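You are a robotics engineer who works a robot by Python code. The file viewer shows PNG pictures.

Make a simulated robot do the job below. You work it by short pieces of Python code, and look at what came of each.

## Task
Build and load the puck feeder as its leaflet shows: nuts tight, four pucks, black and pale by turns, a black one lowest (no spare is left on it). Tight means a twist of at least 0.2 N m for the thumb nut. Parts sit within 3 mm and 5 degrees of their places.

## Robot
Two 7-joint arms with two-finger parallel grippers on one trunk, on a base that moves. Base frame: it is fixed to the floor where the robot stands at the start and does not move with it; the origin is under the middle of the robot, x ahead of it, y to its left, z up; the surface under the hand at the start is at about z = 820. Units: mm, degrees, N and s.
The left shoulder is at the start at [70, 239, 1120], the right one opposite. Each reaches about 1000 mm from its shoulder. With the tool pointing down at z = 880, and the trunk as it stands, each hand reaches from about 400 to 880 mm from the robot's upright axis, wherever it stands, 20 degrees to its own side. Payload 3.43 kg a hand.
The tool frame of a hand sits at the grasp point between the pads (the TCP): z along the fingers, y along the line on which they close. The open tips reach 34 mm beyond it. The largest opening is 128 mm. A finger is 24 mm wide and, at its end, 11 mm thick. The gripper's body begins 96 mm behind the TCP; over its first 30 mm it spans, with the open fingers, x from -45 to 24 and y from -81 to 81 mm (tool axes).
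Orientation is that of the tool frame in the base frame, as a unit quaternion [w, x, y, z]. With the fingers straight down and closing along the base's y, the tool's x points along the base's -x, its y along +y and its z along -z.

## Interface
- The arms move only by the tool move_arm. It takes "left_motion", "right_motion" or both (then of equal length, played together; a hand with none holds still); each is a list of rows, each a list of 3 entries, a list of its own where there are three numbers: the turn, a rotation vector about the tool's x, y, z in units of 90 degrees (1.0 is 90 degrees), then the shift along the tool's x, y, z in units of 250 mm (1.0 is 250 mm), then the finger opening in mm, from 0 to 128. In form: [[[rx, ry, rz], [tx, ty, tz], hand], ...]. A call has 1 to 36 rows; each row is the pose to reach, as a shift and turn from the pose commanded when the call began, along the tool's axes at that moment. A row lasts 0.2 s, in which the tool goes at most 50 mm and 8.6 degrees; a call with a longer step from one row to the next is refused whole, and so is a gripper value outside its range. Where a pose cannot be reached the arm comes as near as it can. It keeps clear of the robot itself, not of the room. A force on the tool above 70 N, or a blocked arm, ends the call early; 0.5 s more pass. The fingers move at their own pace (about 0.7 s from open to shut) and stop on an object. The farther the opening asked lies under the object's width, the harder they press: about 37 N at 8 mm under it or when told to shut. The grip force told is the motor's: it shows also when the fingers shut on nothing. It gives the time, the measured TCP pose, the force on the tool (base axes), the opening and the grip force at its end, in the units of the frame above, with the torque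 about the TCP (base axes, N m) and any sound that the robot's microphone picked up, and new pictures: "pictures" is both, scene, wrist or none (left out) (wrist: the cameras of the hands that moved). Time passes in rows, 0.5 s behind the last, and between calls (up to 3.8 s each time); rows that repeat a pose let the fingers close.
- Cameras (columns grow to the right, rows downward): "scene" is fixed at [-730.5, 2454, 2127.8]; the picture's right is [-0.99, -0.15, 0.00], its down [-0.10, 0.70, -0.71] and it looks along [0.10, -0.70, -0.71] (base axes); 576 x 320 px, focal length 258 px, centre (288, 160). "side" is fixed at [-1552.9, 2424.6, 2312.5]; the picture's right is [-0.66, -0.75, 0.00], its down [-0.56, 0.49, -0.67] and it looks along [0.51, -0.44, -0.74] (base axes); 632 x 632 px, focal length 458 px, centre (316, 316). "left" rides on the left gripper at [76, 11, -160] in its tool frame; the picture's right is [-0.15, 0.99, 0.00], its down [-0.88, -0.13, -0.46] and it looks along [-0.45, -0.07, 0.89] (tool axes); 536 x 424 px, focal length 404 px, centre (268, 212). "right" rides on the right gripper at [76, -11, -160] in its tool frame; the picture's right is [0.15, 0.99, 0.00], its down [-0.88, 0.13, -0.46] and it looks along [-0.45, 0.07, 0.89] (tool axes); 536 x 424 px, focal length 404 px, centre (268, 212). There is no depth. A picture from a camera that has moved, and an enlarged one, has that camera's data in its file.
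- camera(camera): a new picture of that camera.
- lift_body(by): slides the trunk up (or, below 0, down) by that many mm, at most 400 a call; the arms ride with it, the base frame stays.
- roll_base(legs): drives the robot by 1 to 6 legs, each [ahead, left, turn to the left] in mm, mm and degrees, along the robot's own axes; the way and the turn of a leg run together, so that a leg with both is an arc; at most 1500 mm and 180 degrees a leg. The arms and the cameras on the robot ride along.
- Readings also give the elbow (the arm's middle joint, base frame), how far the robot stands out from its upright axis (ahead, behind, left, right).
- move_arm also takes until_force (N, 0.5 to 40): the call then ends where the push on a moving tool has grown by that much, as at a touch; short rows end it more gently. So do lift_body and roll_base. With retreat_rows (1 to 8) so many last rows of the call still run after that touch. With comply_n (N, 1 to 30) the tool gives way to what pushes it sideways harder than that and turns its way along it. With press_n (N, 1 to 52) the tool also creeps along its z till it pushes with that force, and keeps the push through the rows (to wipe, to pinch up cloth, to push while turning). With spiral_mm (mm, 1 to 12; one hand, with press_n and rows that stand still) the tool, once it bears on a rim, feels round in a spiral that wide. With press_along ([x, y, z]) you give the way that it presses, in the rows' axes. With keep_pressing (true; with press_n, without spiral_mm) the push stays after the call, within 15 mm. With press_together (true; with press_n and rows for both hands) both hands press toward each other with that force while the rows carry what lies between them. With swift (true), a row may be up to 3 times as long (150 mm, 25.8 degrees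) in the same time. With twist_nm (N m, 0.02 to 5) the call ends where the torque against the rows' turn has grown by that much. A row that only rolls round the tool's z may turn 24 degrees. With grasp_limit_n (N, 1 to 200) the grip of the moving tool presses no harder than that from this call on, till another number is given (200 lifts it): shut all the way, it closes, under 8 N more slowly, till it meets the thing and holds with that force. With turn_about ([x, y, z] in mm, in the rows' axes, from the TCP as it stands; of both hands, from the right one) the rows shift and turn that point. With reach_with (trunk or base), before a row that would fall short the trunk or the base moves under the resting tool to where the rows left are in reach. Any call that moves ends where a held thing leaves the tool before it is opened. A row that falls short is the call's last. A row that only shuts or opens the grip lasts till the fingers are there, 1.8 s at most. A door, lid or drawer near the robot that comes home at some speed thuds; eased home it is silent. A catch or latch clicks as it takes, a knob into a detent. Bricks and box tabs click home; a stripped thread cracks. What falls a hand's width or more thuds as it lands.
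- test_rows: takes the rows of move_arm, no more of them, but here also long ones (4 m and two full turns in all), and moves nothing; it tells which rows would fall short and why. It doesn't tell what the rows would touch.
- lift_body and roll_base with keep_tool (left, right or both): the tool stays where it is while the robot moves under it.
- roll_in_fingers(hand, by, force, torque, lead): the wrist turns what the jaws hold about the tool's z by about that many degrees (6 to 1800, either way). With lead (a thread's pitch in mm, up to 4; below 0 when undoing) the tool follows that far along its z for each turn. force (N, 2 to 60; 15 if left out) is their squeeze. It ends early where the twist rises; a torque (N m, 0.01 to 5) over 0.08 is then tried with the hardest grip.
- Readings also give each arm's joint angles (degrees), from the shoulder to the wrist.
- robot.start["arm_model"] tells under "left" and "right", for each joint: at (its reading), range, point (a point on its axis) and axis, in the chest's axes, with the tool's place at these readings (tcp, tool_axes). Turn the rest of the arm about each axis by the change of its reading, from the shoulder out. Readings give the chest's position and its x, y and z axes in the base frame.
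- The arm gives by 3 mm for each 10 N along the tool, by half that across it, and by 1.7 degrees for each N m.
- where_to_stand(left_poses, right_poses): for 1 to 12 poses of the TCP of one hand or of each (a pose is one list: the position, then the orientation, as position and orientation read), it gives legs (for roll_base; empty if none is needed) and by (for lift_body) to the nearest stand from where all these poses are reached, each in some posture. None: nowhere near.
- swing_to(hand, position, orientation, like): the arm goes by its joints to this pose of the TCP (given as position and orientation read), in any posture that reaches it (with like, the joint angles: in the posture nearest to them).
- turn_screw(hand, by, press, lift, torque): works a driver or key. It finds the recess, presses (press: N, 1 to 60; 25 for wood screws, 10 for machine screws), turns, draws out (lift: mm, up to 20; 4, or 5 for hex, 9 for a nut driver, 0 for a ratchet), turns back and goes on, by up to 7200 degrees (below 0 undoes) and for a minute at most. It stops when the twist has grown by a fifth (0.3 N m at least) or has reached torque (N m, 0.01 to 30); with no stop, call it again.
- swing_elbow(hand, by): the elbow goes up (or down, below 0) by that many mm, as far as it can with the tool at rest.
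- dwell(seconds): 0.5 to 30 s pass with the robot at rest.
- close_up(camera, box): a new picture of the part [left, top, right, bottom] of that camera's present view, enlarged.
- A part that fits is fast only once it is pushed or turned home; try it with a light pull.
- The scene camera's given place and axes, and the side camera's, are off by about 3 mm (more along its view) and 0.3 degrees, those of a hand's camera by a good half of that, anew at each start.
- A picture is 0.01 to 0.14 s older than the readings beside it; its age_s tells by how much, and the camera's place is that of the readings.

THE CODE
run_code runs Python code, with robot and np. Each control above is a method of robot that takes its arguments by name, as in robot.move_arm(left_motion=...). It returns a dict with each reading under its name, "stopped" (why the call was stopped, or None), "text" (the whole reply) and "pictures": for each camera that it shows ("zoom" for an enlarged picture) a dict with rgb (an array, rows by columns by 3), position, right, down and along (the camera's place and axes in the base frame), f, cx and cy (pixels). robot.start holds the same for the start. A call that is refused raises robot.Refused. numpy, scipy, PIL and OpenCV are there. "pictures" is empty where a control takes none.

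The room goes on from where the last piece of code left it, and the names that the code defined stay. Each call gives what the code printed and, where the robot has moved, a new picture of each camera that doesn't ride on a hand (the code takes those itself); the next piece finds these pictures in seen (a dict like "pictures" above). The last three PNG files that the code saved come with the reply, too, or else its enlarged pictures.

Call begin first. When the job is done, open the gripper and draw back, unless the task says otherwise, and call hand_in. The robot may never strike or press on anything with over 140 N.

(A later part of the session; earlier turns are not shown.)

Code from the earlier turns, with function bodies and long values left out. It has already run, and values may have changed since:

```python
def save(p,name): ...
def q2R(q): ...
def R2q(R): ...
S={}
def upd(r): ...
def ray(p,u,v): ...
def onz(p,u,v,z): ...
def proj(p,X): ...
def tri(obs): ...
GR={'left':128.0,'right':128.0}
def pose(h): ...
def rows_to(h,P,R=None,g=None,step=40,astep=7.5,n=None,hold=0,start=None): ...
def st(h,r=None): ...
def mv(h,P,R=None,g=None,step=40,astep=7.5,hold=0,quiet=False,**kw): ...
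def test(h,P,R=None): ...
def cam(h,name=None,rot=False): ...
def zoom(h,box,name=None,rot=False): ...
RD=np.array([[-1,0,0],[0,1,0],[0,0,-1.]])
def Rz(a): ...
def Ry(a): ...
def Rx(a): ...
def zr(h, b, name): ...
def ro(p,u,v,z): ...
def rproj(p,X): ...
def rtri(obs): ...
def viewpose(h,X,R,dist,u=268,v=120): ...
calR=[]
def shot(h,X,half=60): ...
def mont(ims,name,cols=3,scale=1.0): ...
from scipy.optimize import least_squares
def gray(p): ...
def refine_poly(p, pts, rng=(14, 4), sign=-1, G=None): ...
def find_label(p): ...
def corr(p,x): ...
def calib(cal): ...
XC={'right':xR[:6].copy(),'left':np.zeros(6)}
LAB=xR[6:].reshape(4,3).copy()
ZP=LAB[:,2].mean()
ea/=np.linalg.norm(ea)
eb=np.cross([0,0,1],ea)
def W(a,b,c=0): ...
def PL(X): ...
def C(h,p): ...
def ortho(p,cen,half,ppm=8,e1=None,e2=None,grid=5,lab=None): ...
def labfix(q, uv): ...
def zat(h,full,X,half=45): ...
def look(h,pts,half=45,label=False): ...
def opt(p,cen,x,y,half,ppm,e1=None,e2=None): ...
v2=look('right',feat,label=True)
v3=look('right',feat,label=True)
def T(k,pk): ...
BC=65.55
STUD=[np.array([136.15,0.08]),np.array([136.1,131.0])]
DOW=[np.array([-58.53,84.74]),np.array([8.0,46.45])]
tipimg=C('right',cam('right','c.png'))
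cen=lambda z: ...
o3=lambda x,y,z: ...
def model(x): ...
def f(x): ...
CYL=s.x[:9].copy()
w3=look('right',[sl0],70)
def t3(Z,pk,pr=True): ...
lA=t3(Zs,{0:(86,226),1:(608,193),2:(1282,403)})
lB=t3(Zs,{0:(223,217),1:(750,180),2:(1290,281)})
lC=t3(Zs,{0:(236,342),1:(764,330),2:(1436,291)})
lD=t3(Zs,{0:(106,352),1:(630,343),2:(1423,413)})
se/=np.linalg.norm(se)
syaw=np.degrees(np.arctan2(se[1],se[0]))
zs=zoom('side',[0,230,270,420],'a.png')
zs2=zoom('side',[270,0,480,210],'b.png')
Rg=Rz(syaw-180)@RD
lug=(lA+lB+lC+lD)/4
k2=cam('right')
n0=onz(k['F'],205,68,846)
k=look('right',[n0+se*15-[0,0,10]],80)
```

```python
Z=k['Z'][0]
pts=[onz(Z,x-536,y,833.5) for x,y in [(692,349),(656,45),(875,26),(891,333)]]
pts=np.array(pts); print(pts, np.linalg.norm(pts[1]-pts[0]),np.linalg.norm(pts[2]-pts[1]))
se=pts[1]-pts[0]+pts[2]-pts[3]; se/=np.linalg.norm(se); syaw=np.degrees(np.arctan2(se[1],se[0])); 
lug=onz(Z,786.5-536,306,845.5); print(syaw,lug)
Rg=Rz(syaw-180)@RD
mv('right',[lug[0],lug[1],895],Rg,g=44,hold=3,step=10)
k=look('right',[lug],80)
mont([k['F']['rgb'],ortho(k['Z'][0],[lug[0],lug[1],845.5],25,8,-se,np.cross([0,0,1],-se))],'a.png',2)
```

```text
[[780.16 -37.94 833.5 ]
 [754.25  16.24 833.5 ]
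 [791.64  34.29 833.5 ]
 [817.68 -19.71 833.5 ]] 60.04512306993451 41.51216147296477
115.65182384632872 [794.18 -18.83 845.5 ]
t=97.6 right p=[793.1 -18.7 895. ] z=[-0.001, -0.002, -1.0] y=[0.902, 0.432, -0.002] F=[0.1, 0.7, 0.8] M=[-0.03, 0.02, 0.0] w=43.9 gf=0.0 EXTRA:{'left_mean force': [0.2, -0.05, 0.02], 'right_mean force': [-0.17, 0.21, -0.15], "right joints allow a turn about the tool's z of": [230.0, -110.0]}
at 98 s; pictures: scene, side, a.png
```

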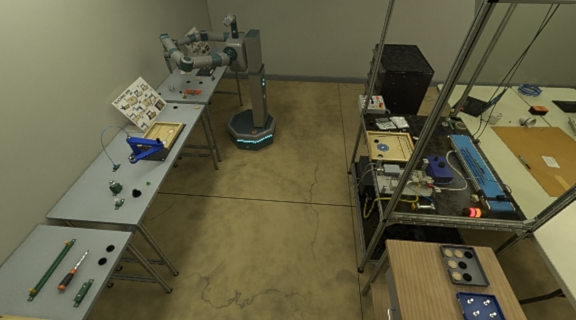

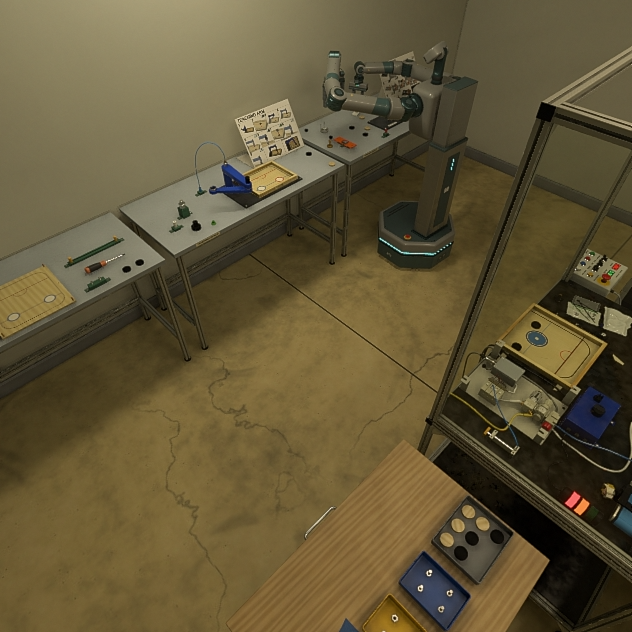

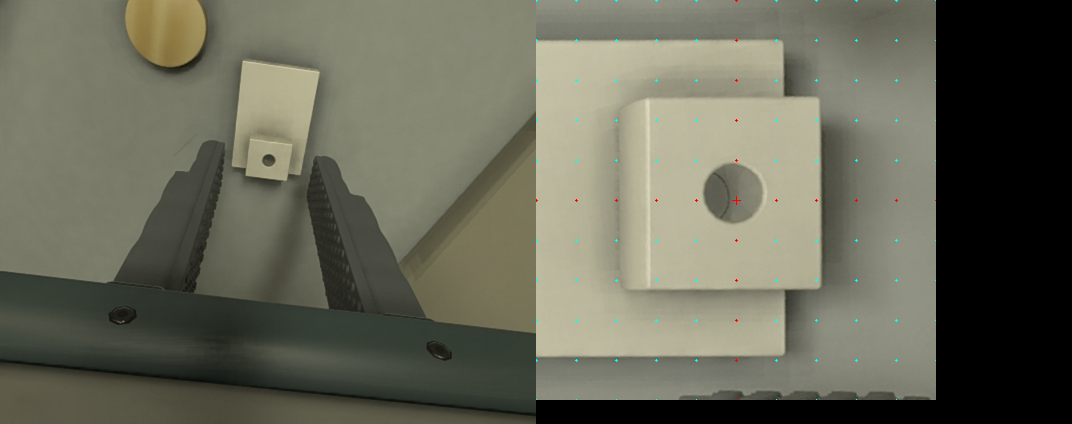

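```python
def grip(h,g,n=3,**kw):
    GR[h]=float(g); r=upd(robot.move_arm(**{h+'_motion':[[[0,0,0],[0,0,0],float(g)]]*n},**kw)); st(h,r); return r
def rel(h,d,g=None,step=10,hold=0,**kw):
    p,R=pose(h); return mv(h,p+np.array(d,float),R,g=g,step=step,hold=hold,**kw)
def st(h,r=None):
    p,R=pose(h)
    yaw=np.degrees(np.arctan2(-R[1,0],-R[0,0]))
    s=f"t={S['time']} {h} p={p} pl={PL(p).round(1)} z={R[:2,2].round(3).tolist()} yaw={yaw:.1f} F={S[h+'_force']} M={S[h+'_moment']} w={S[h+'_width']} gf={S[h+'_gripper_force']}"
    if r is not None:
        if r.get('stopped'): s+=f" STOP:{r['stopped']}"
        ex={k:r[k] for k in r if k not in robot.start and not k.startswith('stopped') and 'joints allow' not in k and not (k.endswith('mean force') and not k.startswith(h))}
        if ex: s+=f" {ex}"
        extra=[l for l in r['text'].split('\n') if l.split(':')[0] not in r]
        if extra: s+=f" TXT:{extra}"
    print(s)
grip('right',34)
r=mv('right',[lug[0],lug[1]+0.5,862],Rg,step=3,until_force=3)
zt=pose('right')[0][2]
rel('right',[0,0,1.2])
grip('right',0,4,grasp_limit_n=25)
rel('right',[0,0,40],hold=2)
k=look('right',[pose('right')[0]+se*15-[0,0,30]],90)
mont([k['F']['rgb'],k['Z'][0]['rgb']],'a.png',2)
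```

```text
t=98.7 right p=[792.  -18.3 894.4] pl=[-33.6 308.2  60.6] z=[-0.0, -0.004] yaw=-64.4 F=[0.2, 0.4, 0.0] M=[0.0, 0.02, 0.01] w=34.3 gf=0.0 {'right_mean force': [0.49, -0.26, -0.02]}
t=101.2 right p=[794.2 -17.7 864.4] pl=[-34.1 310.5  30.6] z=[-0.001, -0.002] yaw=-64.4 F=[0.2, 0.7, 1.4] M=[0.05, 0.03, 0.0] w=34.3 gf=0.0
t=101.7 right p=[794.2 -17.8 864.3] pl=[-34.  310.5  30.5] z=[-0.001, -0.002] yaw=-64.4 F=[-1.4, -0.7, 1.3] M=[0.03, -0.03, -0.04] w=34.3 gf=0.0
t=103.3 right p=[794.8 -17.5 864.5] pl=[-34.2 311.1  30.7] z=[0.004, 0.002] yaw=-63.9 F=[0.9, 0.7, 3.2] M=[0.03, -0.03, -0.03] w=23.4 gf=21.5 {'right_mean force': [-0.07, 0.29, 1.76]}
t=104.6 right p=[795.8 -17.8 903.7] pl=[-33.9 312.1  69.9] z=[0.004, 0.002] yaw=-63.9 F=[0.8, -0.2, 0.4] M=[0.01, -0.02, 0.0] w=23.4 gf=21.4 {'right_mean force': [-0.16, -0.36, -0.27]}
at 105 s; pictures: scene, side, a.png
```

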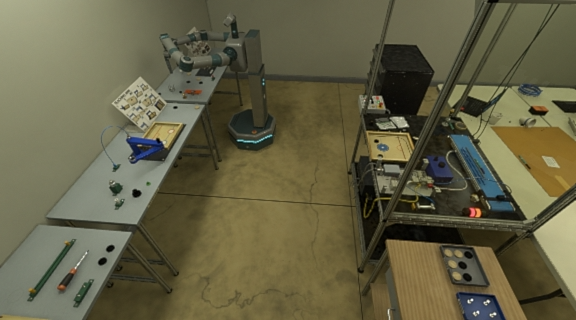

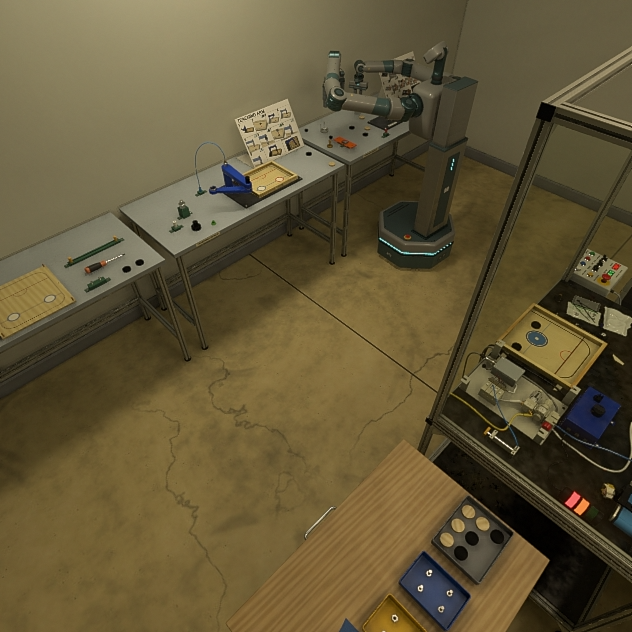

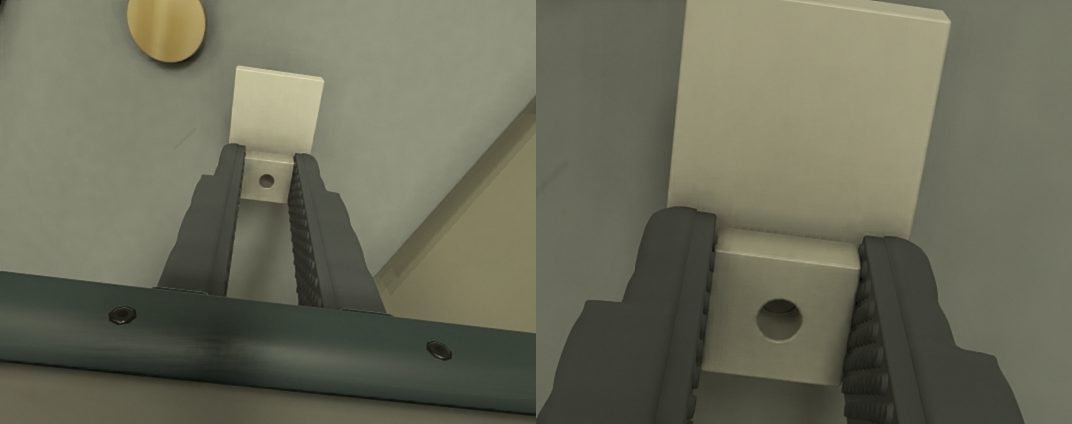

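```python
def toolpic(p,ps):
    P,R=ps; q=dict(p); q['position']=R.T@(np.array(p['position'])-P)
    for kk in('right','down','along'): q[kk]=R.T@np.array(p[kk])
    return q
tz=toolpic(k['Z'][0],k['pose']); 
print('hole in tool',onz(tz,779-536,320,21), 'corners',[onz(toolpic(k['F'],k['pose']),u,v,33) for u,v in [(235.5,70),(324.5,81)]])
AEYE=63.7
rel('right',[-30,0,50],step=25)
mv('right',W(AEYE,BC,120),Rz(-165)@RD,step=25,quiet=True)
RS=Rz(2.88+90)@RD
mv('right',W(AEYE,BC,120),RS,quiet=True)
mv('right',W(AEYE,BC,62),RS,step=15,hold=2)
k=look('right',[W(90,BC,20)],130)
mont([k['F']['rgb'],k['Z'][0]['rgb']],'a.png',2)
hs=PL(pose('right')[0])[2]-33
mont([ortho(k['Z'][0],W(80,BC,c),(50,35),8) for c in (10,hs)],'b.png',1)
```

```text
hole in tool [-1.28 -2.06 21.  ] corners [array([ 47.19, -23.49,  33.  ]), array([48.13, 18.55, 33.  ])]
t=105.8 right p=[764.1 -16.9 952.6] pl=[-36.4 280.4 118.8] z=[0.004, 0.002] yaw=-63.9 F=[-1.0, -0.3, -0.4] M=[-0.01, -0.01, -0.05] w=23.4 gf=21.9
t=114.4 right p=[ 554.6 -126.8  895. ] pl=[62.9 65.7 61.2] z=[0.002, -0.004] yaw=92.7 F=[-0.6, 0.6, -0.1] M=[0.02, 0.04, 0.01] w=23.4 gf=22.0 {'right_mean force': [0.11, 0.16, -1.6]}
at 114 s; pictures: scene, side, a.png, b.png
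```

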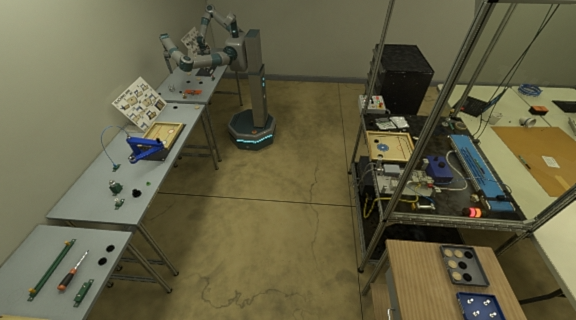

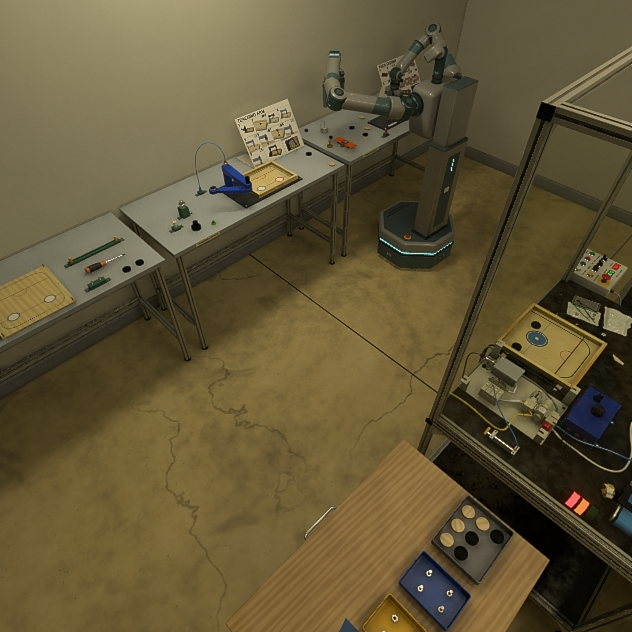

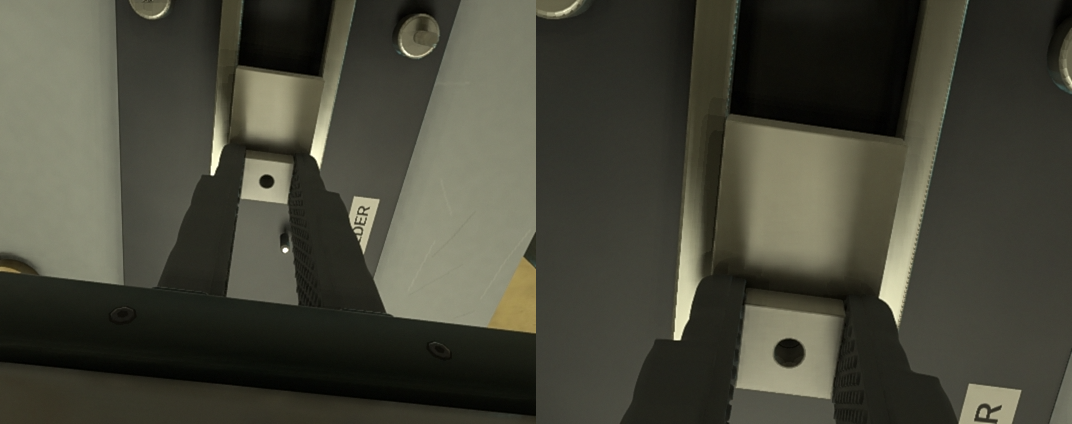

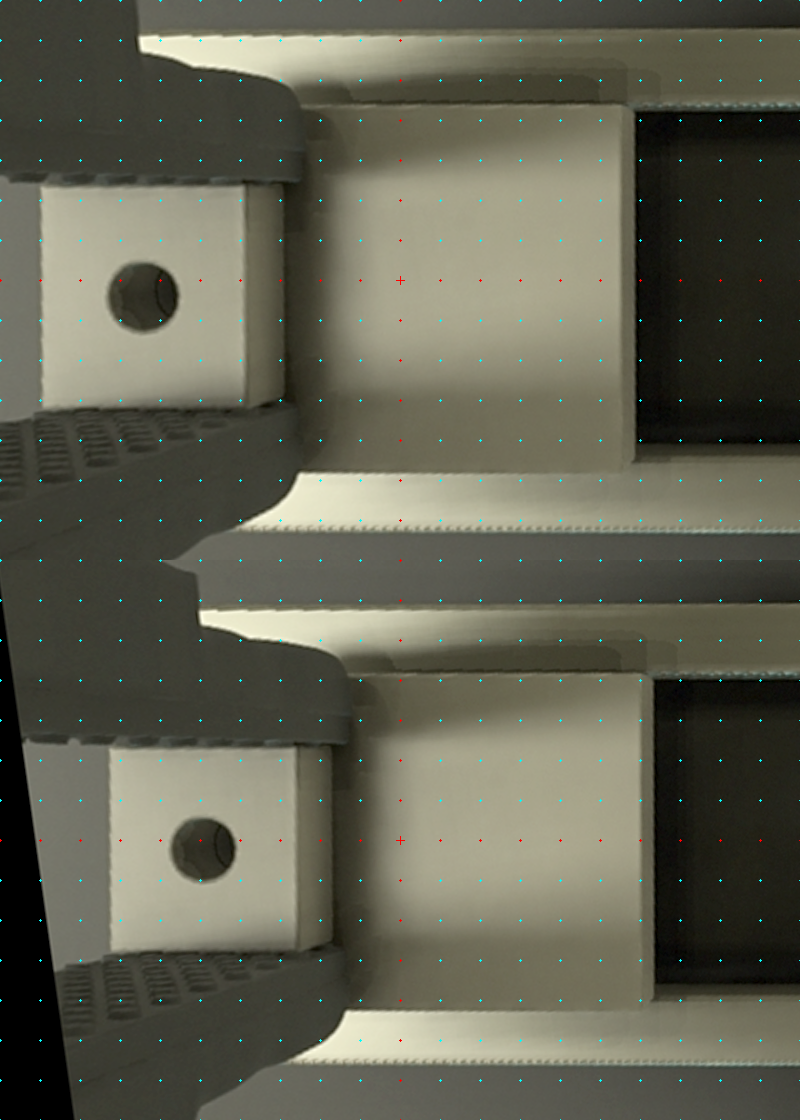

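```python
def mount(samples):
    A=np.mean([ (R.T@np.array([p['right'],p['down'],p['along']]).T) for p,(P,R) in samples],0); U,_,Vt=np.linalg.svd(A)
    o=np.median([R.T@(np.array(p['position'])-P) for p,(P,R) in samples],0)
    return o,U@Vt
MO={'right':mount([(c['full'],c['pose']) for c in calR])}; print(MO)
def campose(h,p):
    o,A=MO[h]; B=np.array([p['right'],p['down'],p['along']]).T; U,_,Vt=np.linalg.svd(B); R=U@Vt@A.T
    return np.array(p['position'])-R@o,R
print([ (campose('right',c['full'])[0]-c['pose'][0]).round(1).tolist() for c in calR])
r=mv('right',W(AEYE,BC,38),RS,step=2,until_force=3)
k=look('right',[W(90,BC,10),W(43,8,0),W(*DOW[1],16)],130)
hs=PL(pose('right')[0])[2]
mont([ortho(k['Z'][0],W(80,BC,c),(50,35),8) for c in (10,22)],'b.png',1)
save(k['F'],'a.png')
```

```text
{'right': (array([  75.81,  -11.02, -161.16]), array([[ 0.15, -0.88, -0.45],
       [ 0.99,  0.13,  0.07],
       [ 0.  , -0.46,  0.89]]))}
[[-0.7, 0.6, 1.6], [0.4, 0.6, -0.2], [0.0, 0.1, -0.2], [-0.4, 0.5, 0.3], [-0.3, 1.9, 0.1], [-1.0, 1.0, 0.2], [-2.3, 1.1, -2.1], [-1.3, -0.3, -0.2], [-0.2, 0.6, 0.6], [-1.7, -0.0, 1.3], [-0.9, 1.1, -0.1], [-1.7, 1.3, -1.8]]
t=117.3 right p=[ 555.4 -127.7  878. ] pl=[63.8 66.4 44.2] z=[0.0, -0.006] yaw=92.7 F=[-0.1, -0.6, -0.5] M=[0.02, -0.02, -0.02] w=23.4 gf=21.4 STOP:stopped in row 12 (right hand): the force on the tool changed by as much as was asked; the commanded pose now lies on the row's line, as far along as the tool got
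at 117 s; pictures: scene, side, b.png, a.png
```

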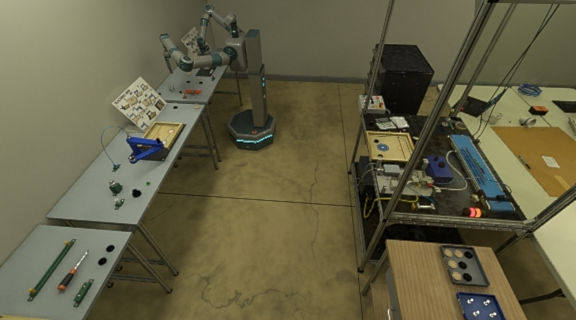

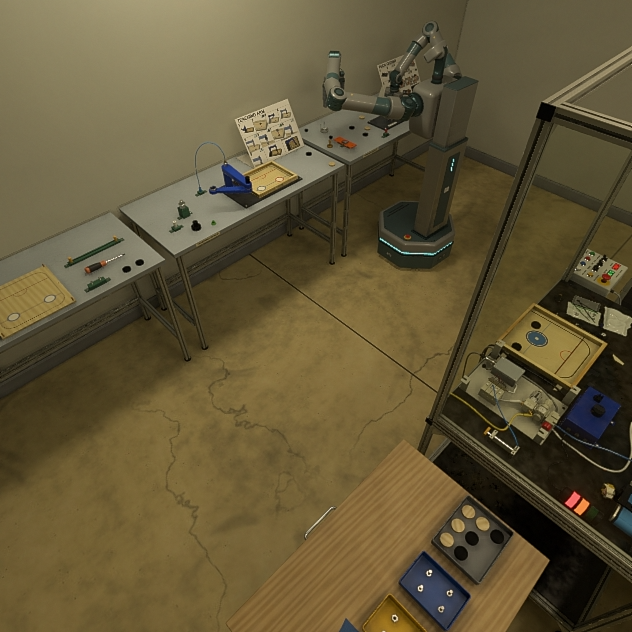

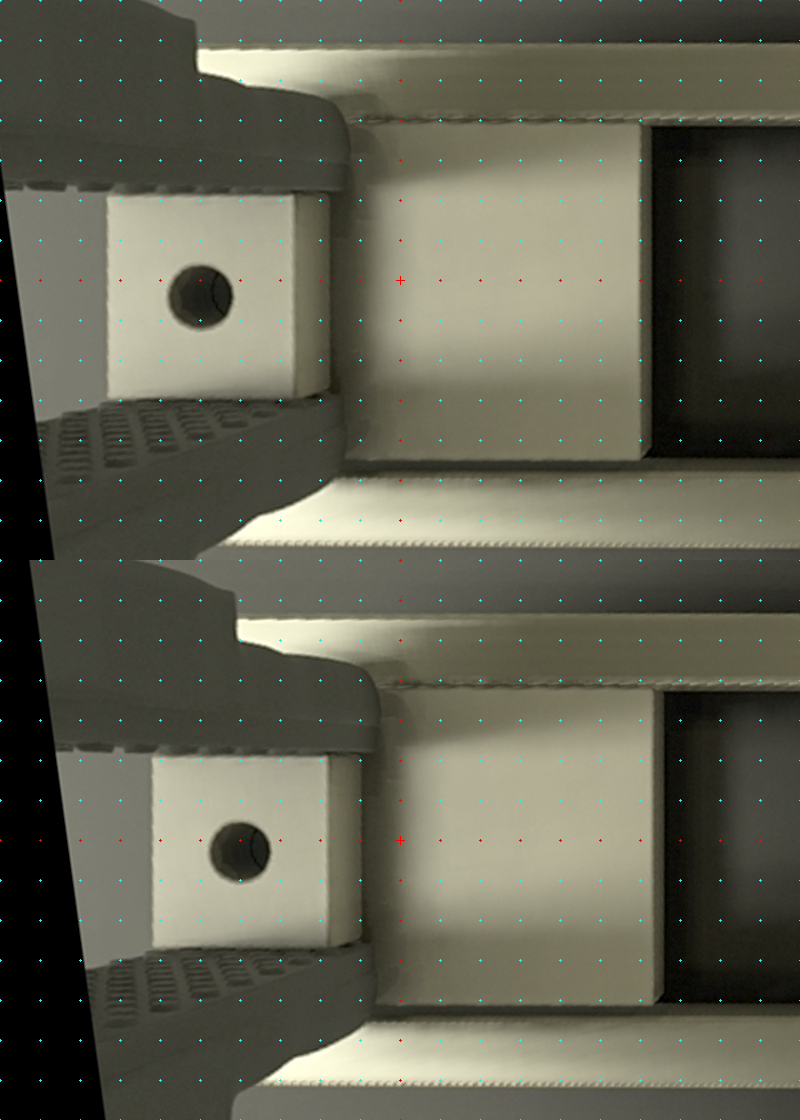

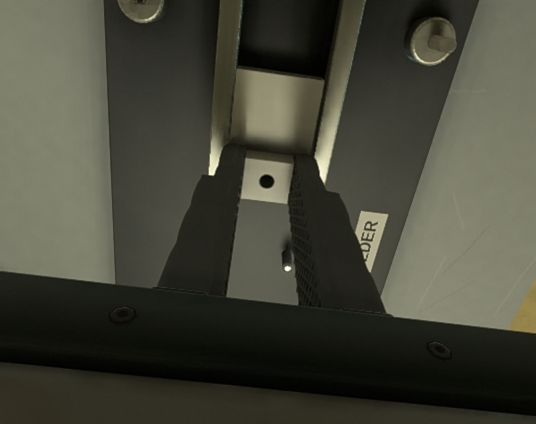

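```python
REF={'s1':W(*STUD[0],30.8),'s2':W(*STUD[1],30.8),'b1':W(*STUD[0],10.9),'b2':W(*STUD[1],10.9),'d1':W(*DOW[0],15.85),'d2':W(*DOW[1],15.85),'l1':LAB[1],'l2':LAB[2],'l0':LAB[0],'l3':LAB[3]}
def refs(h,names,extra=[],half=45,name='a.png',oh=12,ppm=10):
    pts=[REF[n] for n in names]+list(extra)
    k=look(h,pts,half); k['pts']=pts; k['oh']=oh; k['ppm']=ppm; k['h']=h
    mont([ortho(z,X,oh,ppm,lab=(names+['x%d'%i for i in range(9)])[i]) for i,(z,X) in enumerate(zip(k['Z'],pts))],name,min(5,len(pts)))
    return k
def pnp(k,picks,sig=0.12):
    ob=[(opt(k['Z'][i],k['pts'][i],x,y,k['oh'],k['ppm']),k['pts'][i]) for i,(x,y) in picks.items()]
    def f(x):
        r=[]
        for (p,u,v),X in ob:
            q=corr(p,x); r+=list((proj(q,X)-[u,v])*((X-q['position'])@q['along'])/q['f']/sig)
        return np.r_[r,x[:3]/0.8,x[3:]/0.12]
    s=least_squares(f,np.zeros(6)); print('fix',s.x,'res',s.fun[:-6]*sig); k['fix']=s.x; return s.x
def meas(k,i,x,y,c=None):
    p,u,v=opt(k['Z'][i],k['pts'][i],x,y,k['oh'],k['ppm']); z=k['pts'][i][2] if c is None else ZP+c
    return PL(onz(corr(p,k['fix']),u,v,z))
k=refs('right',['s1','d2','l1','l2'],[W(61,BC,22.7),W(110,BC-21,10.7)])
```

```text
at 117 s; pictures: a.png
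```

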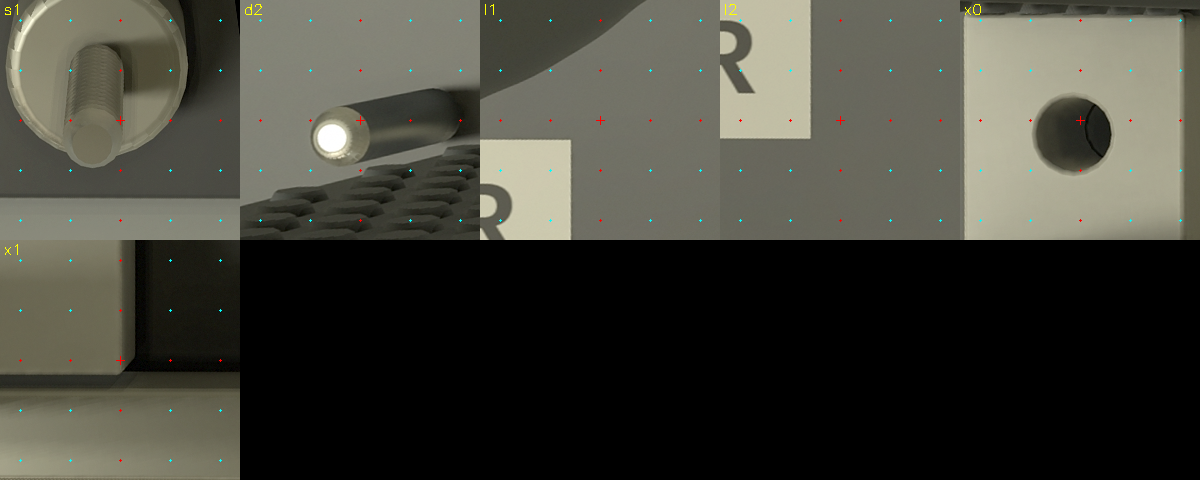

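```python
pnp(k,{0:(92,143),1:(91,138),2:(91,139.5),3:(90.5,138.5)})
print(meas(k,4,113,134.5),meas(k,5,121,135))
print(campose('right',corr(k['F'],-k['fx']))[0], pose('right')[0])
raw=cam('right'); print(PL(campose('right',raw)[0]))
for i in range(4):
    r=upd(robot.dwell(seconds=0.5)); raw=cam('right'); print(PL(pose('right')[0]),PL(campose('right',raw)[0]),S['right_orientation'],campose('right',raw)[1][:,2]*100,S['right_mean force'])
```

```text
fix [-1.52 -2.31 -0.95  0.09  0.02 -0.17] res [-0.11 -0.1  -0.04 -0.02 -0.01  0.02  0.12  0.04]
[62.97 65.96 22.7 ] [112.76  45.09  10.7 ]
[ 552.77 -125.99  881.81] [ 555.4 -127.7  878. ]
[62.55 64.98 43.44]
[63.71 66.44 44.23] [62.43 64.98 43.55] [0.001, 0.723, -0.69, 0.002] [  -0.08   -0.44 -100.  ] [-0.26, -0.23, 0.0]
[63.71 66.44 44.23] [62.51 64.98 43.56] [0.001, 0.723, -0.69, 0.002] [  -0.08   -0.43 -100.  ] [-0.28, -0.02, -0.32]
[63.71 66.44 44.23] [62.5  64.98 43.57] [0.001, 0.723, -0.69, 0.002] [  -0.09   -0.43 -100.  ] [-0.19, -0.09, -0.33]
[63.71 66.44 44.23] [62.5  64.98 43.57] [0.001, 0.723, -0.69, 0.002] [  -0.09   -0.43 -100.  ] [-0.06, 0.14, -0.21]
at 119 s; pictures: scene, side
```

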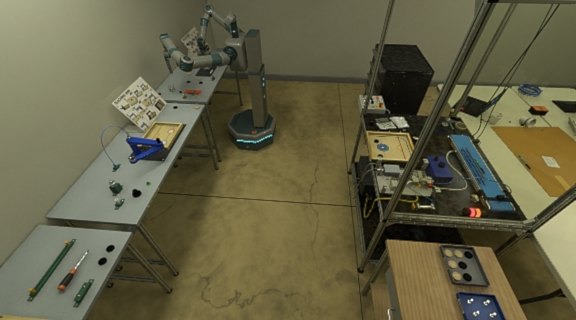

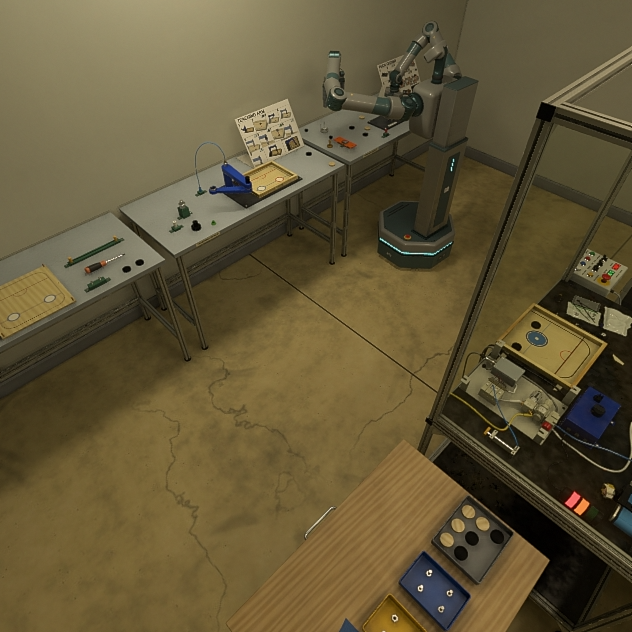

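```python
rel('right',ea*0.45-eb*0.4,hold=1)
grip('right',34,3)
rel('right',[0,0,30],step=8)
mv('right',W(20,BC-10,150),Rz(-150)@RD,g=100,quiet=True)
mv('right',W(20,BC-10,150),Rz(-87)@RD,hold=2)
k=refs('right',['s1','s2','d2','l1','l2'],[W(AEYE,BC,22),W(113,BC-21,10),W(113,BC+21,10),W(52.7,BC-21,10),W(52.7,BC+21,10)]); save(k['F'],'b.png')
```

```text
t=119.9 right p=[ 554.1 -129.1  878.4] pl=[65.1 65.1 44.6] z=[0.002, -0.004] yaw=92.7 F=[-0.7, -0.4, -1.0] M=[-0.01, 0.0, -0.03] w=23.4 gf=21.7
t=120.8 right p=[ 554.5 -129.7  877.4] pl=[65.8 65.4 43.6] z=[-0.001, 0.001] yaw=92.6 F=[0.4, 0.9, 0.2] M=[0.01, 0.02, 0.03] w=34.6 gf=0.1 {'right_mean force': [0.17, -0.05, -0.16]}
t=122.1 right p=[ 555.3 -129.   908.9] pl=[65.1 66.3 75.1] z=[-0.001, 0.001] yaw=92.6 F=[-0.6, 0.4, 0.0] M=[0.03, 0.03, 0.02] w=34.6 gf=0.1
t=128.2 right p=[542.  -85.8 984.7] pl=[ 21.3  55.2 150.9] z=[0.003, 0.006] yaw=-86.9 F=[-0.6, -0.1, 0.4] M=[0.04, -0.02, 0.0] w=99.8 gf=0.1 {'right_mean force': [-0.13, 0.23, -0.13]}
at 128 s; pictures: scene, side, a.png, b.png
```

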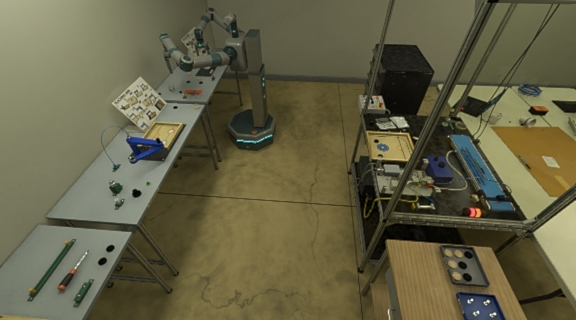

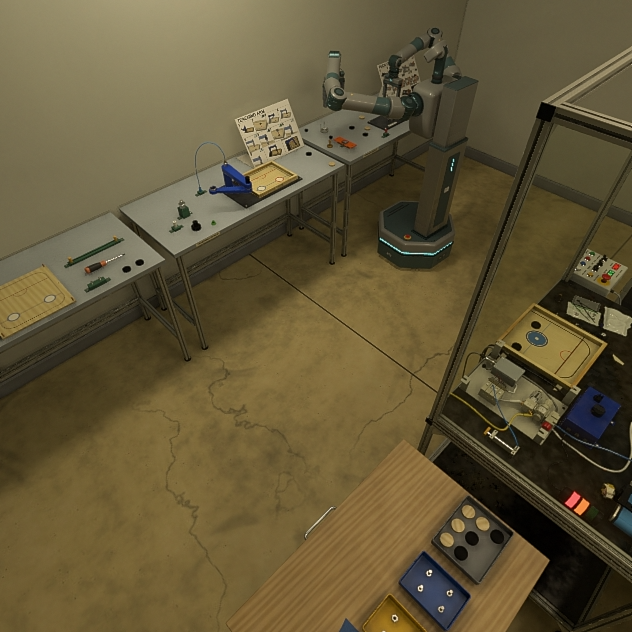

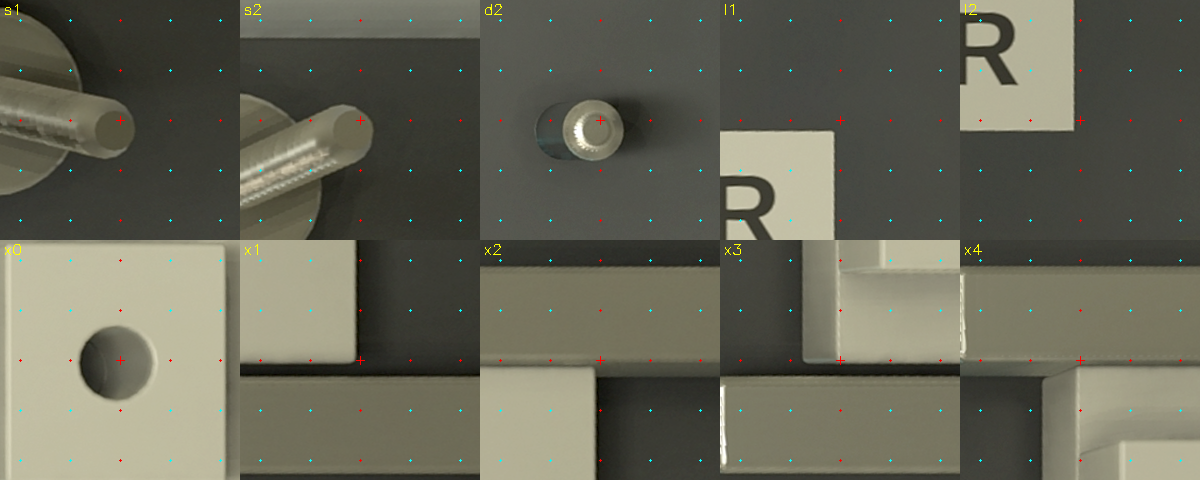

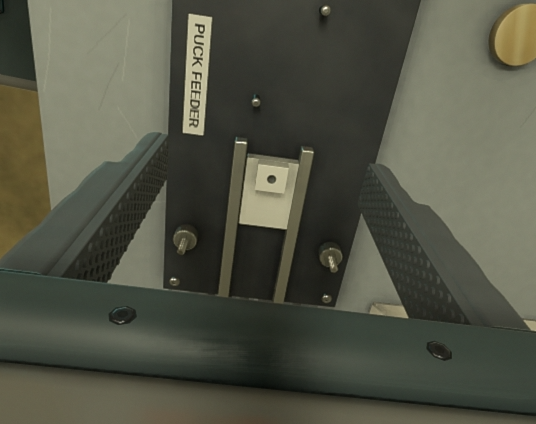

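```python
Rc=Rz(CYL[2])@RD; cc=np.array([CYL[0],CYL[1],830.4]); ce1=Rz(CYL[2])@[1,0,0]; ce2=Rz(CYL[2])@[0,1,0]
mv('right',[cc[0],cc[1],985],Rc,g=76,quiet=True)
mv('right',[cc[0],cc[1],900],Rc,step=15,hold=2)
k=look('right',[cc],150)
mont([k['F']['rgb'],ortho(k['Z'][0],cc,(55,35),6,ce1,ce2)],'a.png',2)
```

```text
t=132.8 right p=[ 500.4 -404.   900.4] pl=[337.   -2.4  66.6] z=[0.002, 0.002] yaw=-16.0 F=[-0.2, 0.1, -0.5] M=[0.0, 0.0, 0.0] w=76.3 gf=0.0 {'right_mean force': [0.46, 0.09, -0.21]}
at 133 s; pictures: scene, side, a.png
```

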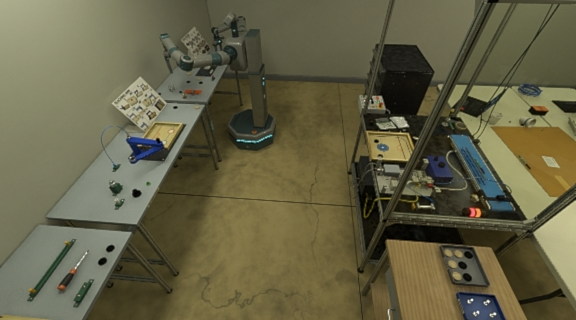

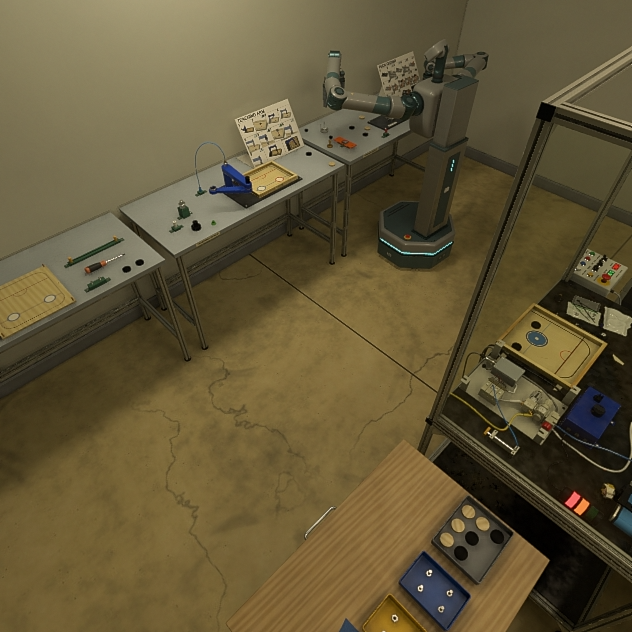

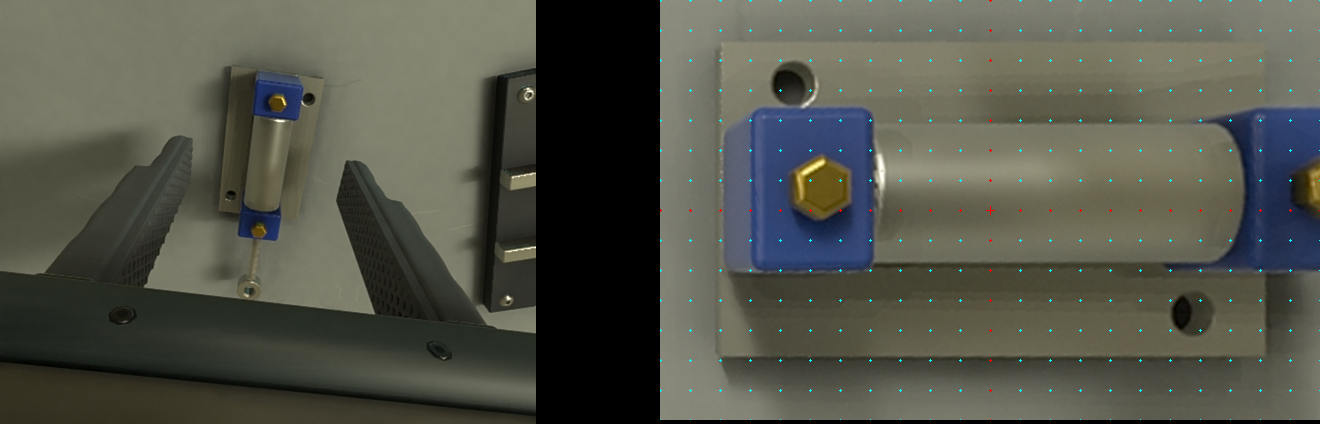

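```python
MO['right']=(np.array([76,-11,-160.]),MO['right'][1])
def intoolcam(h,p):
    # camera of picture p (any corrections) expressed in the tool frame with the calibrated mount
    o,A=MO[h]; q=dict(p); q['position']=o; q['right'],q['down'],q['along']=A.T
    return corr(q,XC[h])
def picpose(h,p):
    # tool pose implied by a corrected picture
    t=intoolcam(h,p); A=np.array([t['right'],t['down'],t['along']]).T; B=np.array([p['right'],p['down'],p['along']]).T
    R=B@A.T; return np.array(p['position'])-R@t['position'],R
tt=intoolcam('right',tipimg); print('seam',onz(tt,270,149.5,33.5))
print('slide hole',onz(tt,266.5,181.5,21))
Pp,Rp=picpose('right',k['F']); cen_=cc+ce1*((794+1193)/2-990)/6+ce2*(210-(84+313)/2)/6
d=cen_-Pp; print(d)
rel('right',[d[0],d[1],-30],step=10)
r=rel('right',[0,0,-22],step=2,until_force=3)
```

```text
seam [10.82  0.7  33.5 ]
slide hole [-1.73  0.7  21.  ]
[  2.49   0.81 -70.93]
t=134.7 right p=[ 503.3 -403.1  870.8] pl=[336.2   0.6  37. ] z=[0.002, 0.002] yaw=-16.0 F=[-0.3, -0.1, -0.3] M=[-0.01, -0.01, 0.02] w=76.3 gf=0.1
t=137.3 right p=[ 502.  -402.9  854. ] pl=[336.   -0.7  20.2] z=[0.002, 0.002] yaw=-16.1 F=[0.2, -0.3, 0.2] M=[0.0, 0.01, 0.0] w=76.3 gf=0.0 STOP:stopped in row 11 (right hand): the force on the tool changed by as much as was asked; the commanded pose now lies on the row's line, as far along as the tool got
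at 137 s; pictures: scene, side
```

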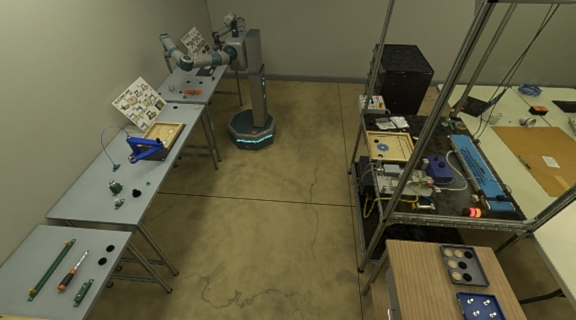

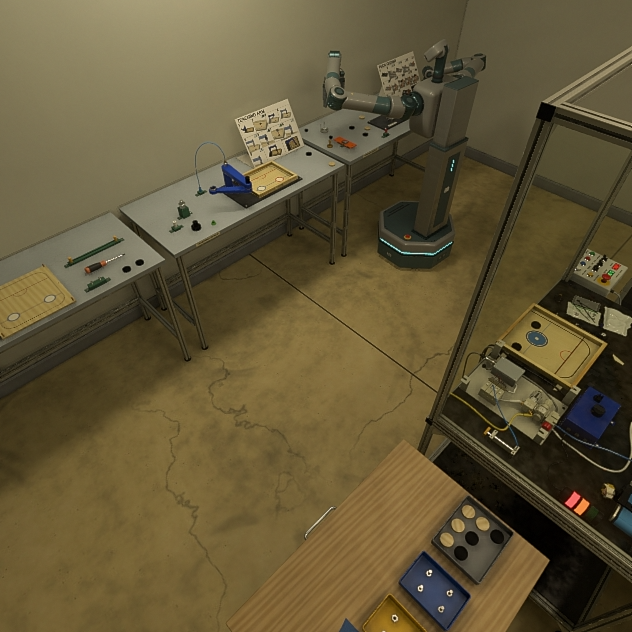

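```python
rel('right',[0,0,1.2])
grip('right',0,4,grasp_limit_n=40)
rel('right',[0,0,30],hold=2,step=6)
P,R=pose('right')
hp=[P+R@np.array([33.27,19.15,25]),P+R@np.array([-33.27,-19.15,25])]
k=look('right',hp,45)
tz=[intoolcam('right',z) for z in k['Z']]
ex,ey_=np.array([-1.,0,0]),np.array([0,1.,0])
mont([k['F']['rgb'],ortho(tz[0],[33.27,19.15,25],12,12,ex,ey_),ortho(tz[1],[-33.27,-19.15,25],12,12,ex,ey_)],'a.png',3)
```

```text
t=138.0 right p=[ 503.2 -402.4  856.2] pl=[335.5   0.5  22.4] z=[0.002, 0.002] yaw=-16.0 F=[0.1, -1.2, 0.5] M=[0.0, 0.01, 0.0] w=76.3 gf=0.0
t=139.4 right p=[ 502.8 -402.7  856.2] pl=[335.8   0.1  22.4] z=[-0.0, -0.002] yaw=-16.0 F=[-0.2, 0.1, 1.3] M=[0.13, 0.14, -0.03] w=51.5 gf=37.3 {'right_mean force': [0.05, 0.06, 0.83]}
t=141.1 right p=[ 503.2 -403.5  885.1] pl=[336.6   0.5  51.3] z=[-0.004, -0.001] yaw=-16.0 F=[0.7, 0.1, -1.6] M=[0.0, 0.02, 0.01] w=51.5 gf=37.2 {'right_mean force': [-0.31, 0.31, -1.83]}
at 141 s; pictures: scene, side, a.png
```

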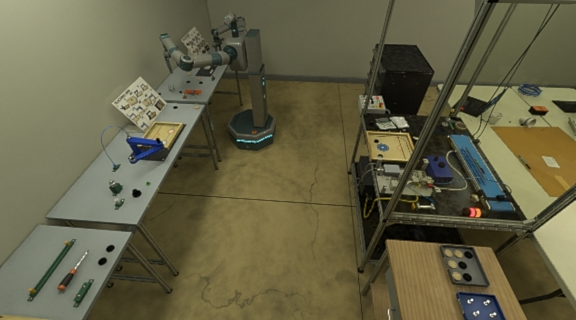

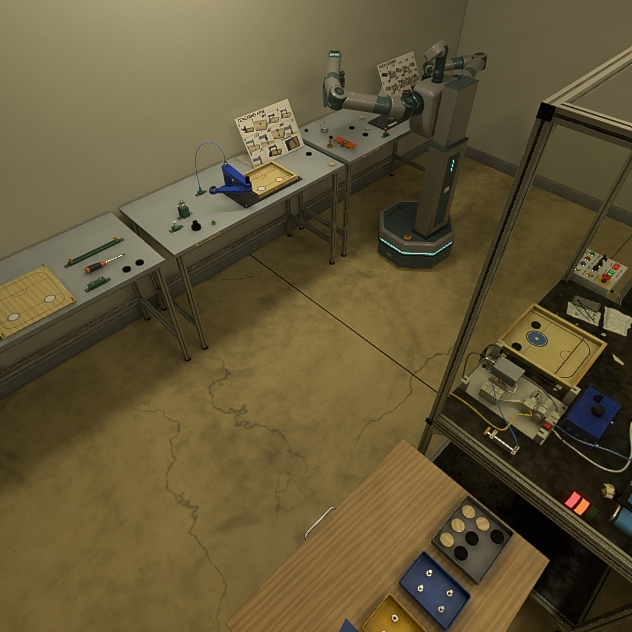

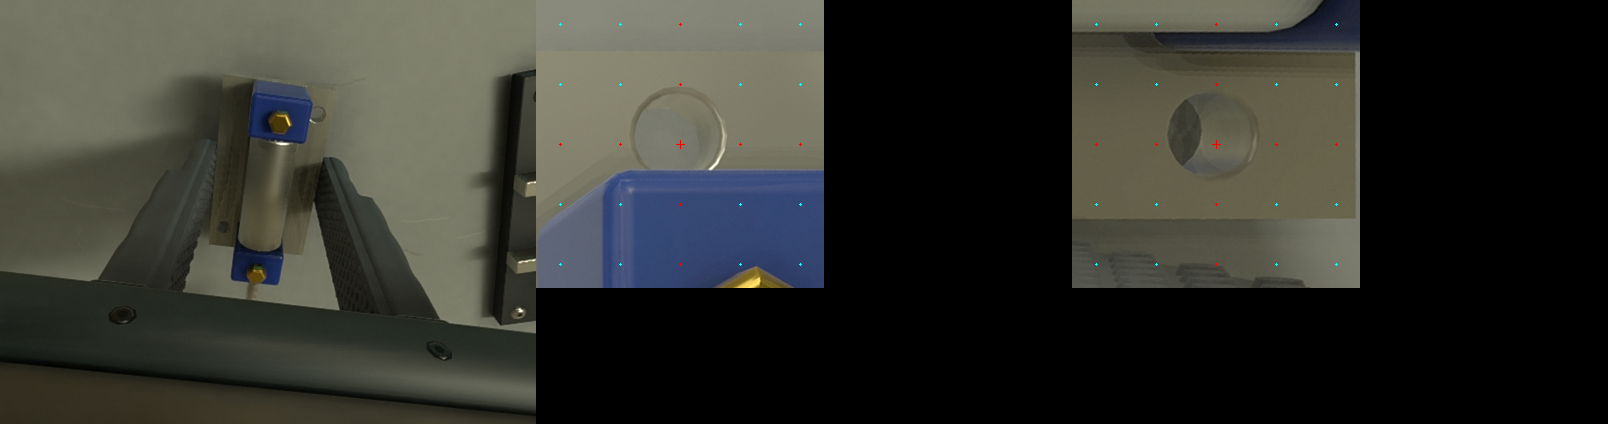

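```python
RC=Rz(2.88-90)@RD
DM=np.mean(DOW,0)
rel('right',[0,0,70],step=20)
mv('right',W(DM[0],DM[1]-0.7,120),RC,step=25,astep=6,quiet=True)
mv('right',W(DM[0],DM[1]-0.7,53),RC,step=12,hold=2)
k=refs('right',['l0','l3','d1','d2'],[]); save(k['F'],'b.png')
```

```text
t=142.4 right p=[ 502.8 -403.3  955.9] pl=[336.4   0.1 122.1] z=[-0.003, -0.004] yaw=-16.0 F=[-0.3, -0.6, -1.6] M=[0.01, 0.0, 0.02] w=51.5 gf=37.3
t=148.6 right p=[550.9 -39.  888. ] pl=[-25.   66.4  54.2] z=[0.004, 0.002] yaw=-86.9 F=[0.9, 0.1, -1.8] M=[-0.03, 0.03, -0.01] w=51.5 gf=36.7 {'right_mean force': [0.17, 0.23, -2.21]}
at 149 s; pictures: scene, side, a.png, b.png
```

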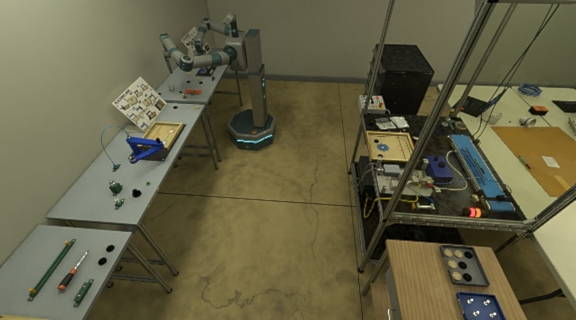

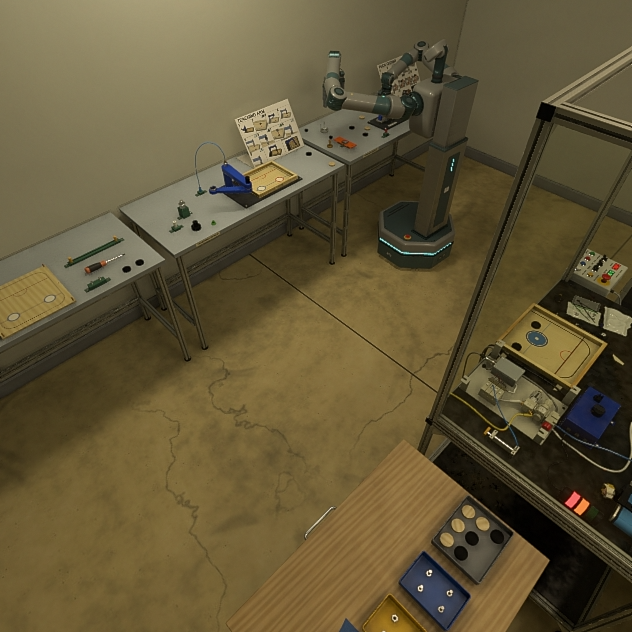

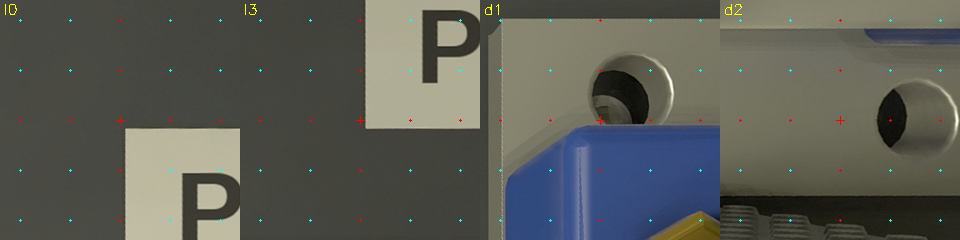

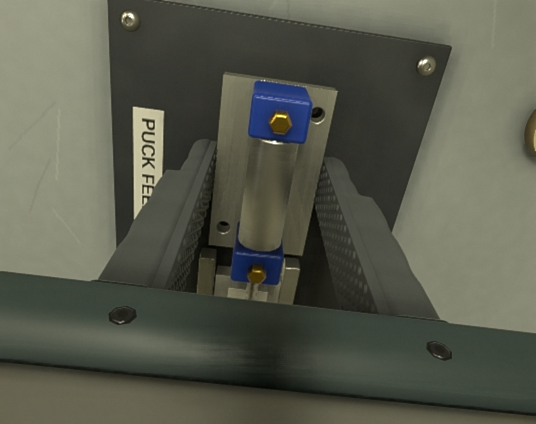

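```python
pnp(k,{0:(125.5,128.5),1:(125.5,128.5),2:(123,122)})
Pp,Rp=picpose('right',corr(k['F'],k['fix']))
H=[np.array([33.44,19.9,25]),np.array([-33.1,-18.4,25])]
for h_,d_ in zip(H,DOW): print(PL(Pp+Rp@h_),PL(Pp+Rp@h_)[:2]-d_)
print(PL(Pp),Rp[:,2],np.degrees(np.arctan2(-Rp[1,0],-Rp[0,0])))
# corner screws as further references
cs=[W(-85,-9.5,2),W(-85,140.5,2),W(191,-9.5,2),W(191,140.5,2)]
mont([ortho(p,X,10,10) for p in (calR[1]['F'],calR[5]['F'],v2['F'],v3['F']) for X in cs],'a.png',4)
```

```text
fix [ 0.24 -0.51  1.16  0.03  0.04  0.07] res [ 0.1  -0.02 -0.01 -0.02 -0.08  0.03]
[-58.63  85.69  28.09] [-0.1   0.95]
[ 7.92 47.4  28.01] [-0.08  0.95]
[-25.2   65.71  53.05] [ 0. -0. -1.] -87.1122945279268
at 149 s; pictures: a.png
```

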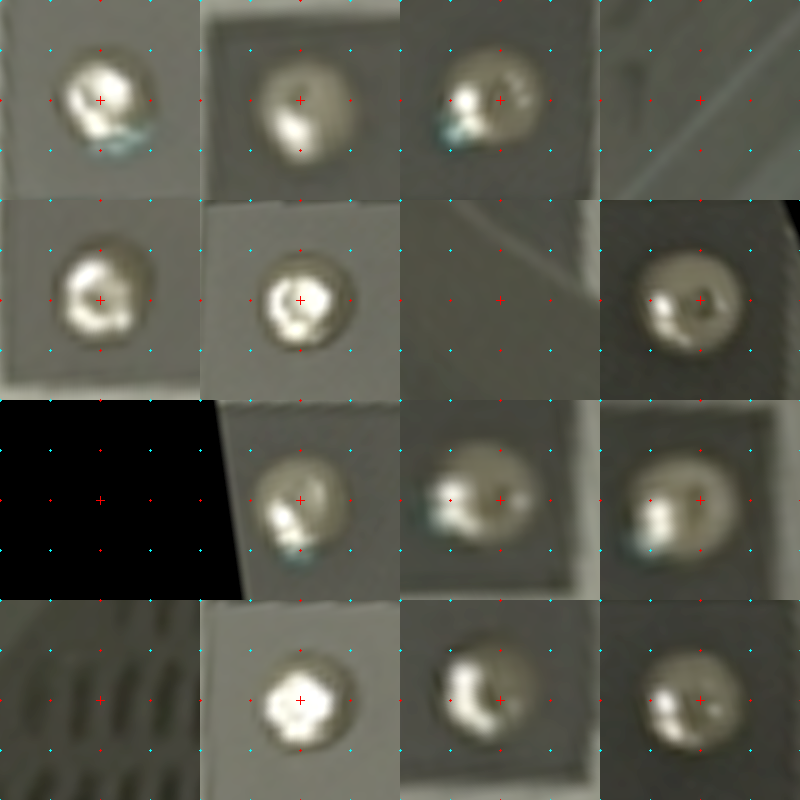

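```python
rel('right',-eb*0.95+ea*0.1,hold=1)
r=rel('right',[0,0,-24],step=1.5,until_force=5)
k=refs('right',['l0','l3','d1','d2'],[]); save(k['F'],'b.png')
```

```text
t=149.1 right p=[549.  -39.8 887.1] pl=[-24.3  64.5  53.3] z=[0.004, 0.002] yaw=-86.9 F=[-0.1, 0.0, -1.4] M=[-0.01, 0.01, -0.03] w=51.5 gf=37.0
t=153.1 right p=[549.9 -39.8 868.1] pl=[-24.3  65.4  34.3] z=[0.004, -0.001] yaw=-87.1 F=[0.2, 2.0, -0.7] M=[-0.03, 0.0, -0.03] w=51.5 gf=37.5 STOP:stopped in row 17 (right hand): the force on the tool changed by as much as was asked; the commanded pose now lies on the row's line, as far along as the tool got
at 153 s; pictures: scene, side, a.png, b.png
```

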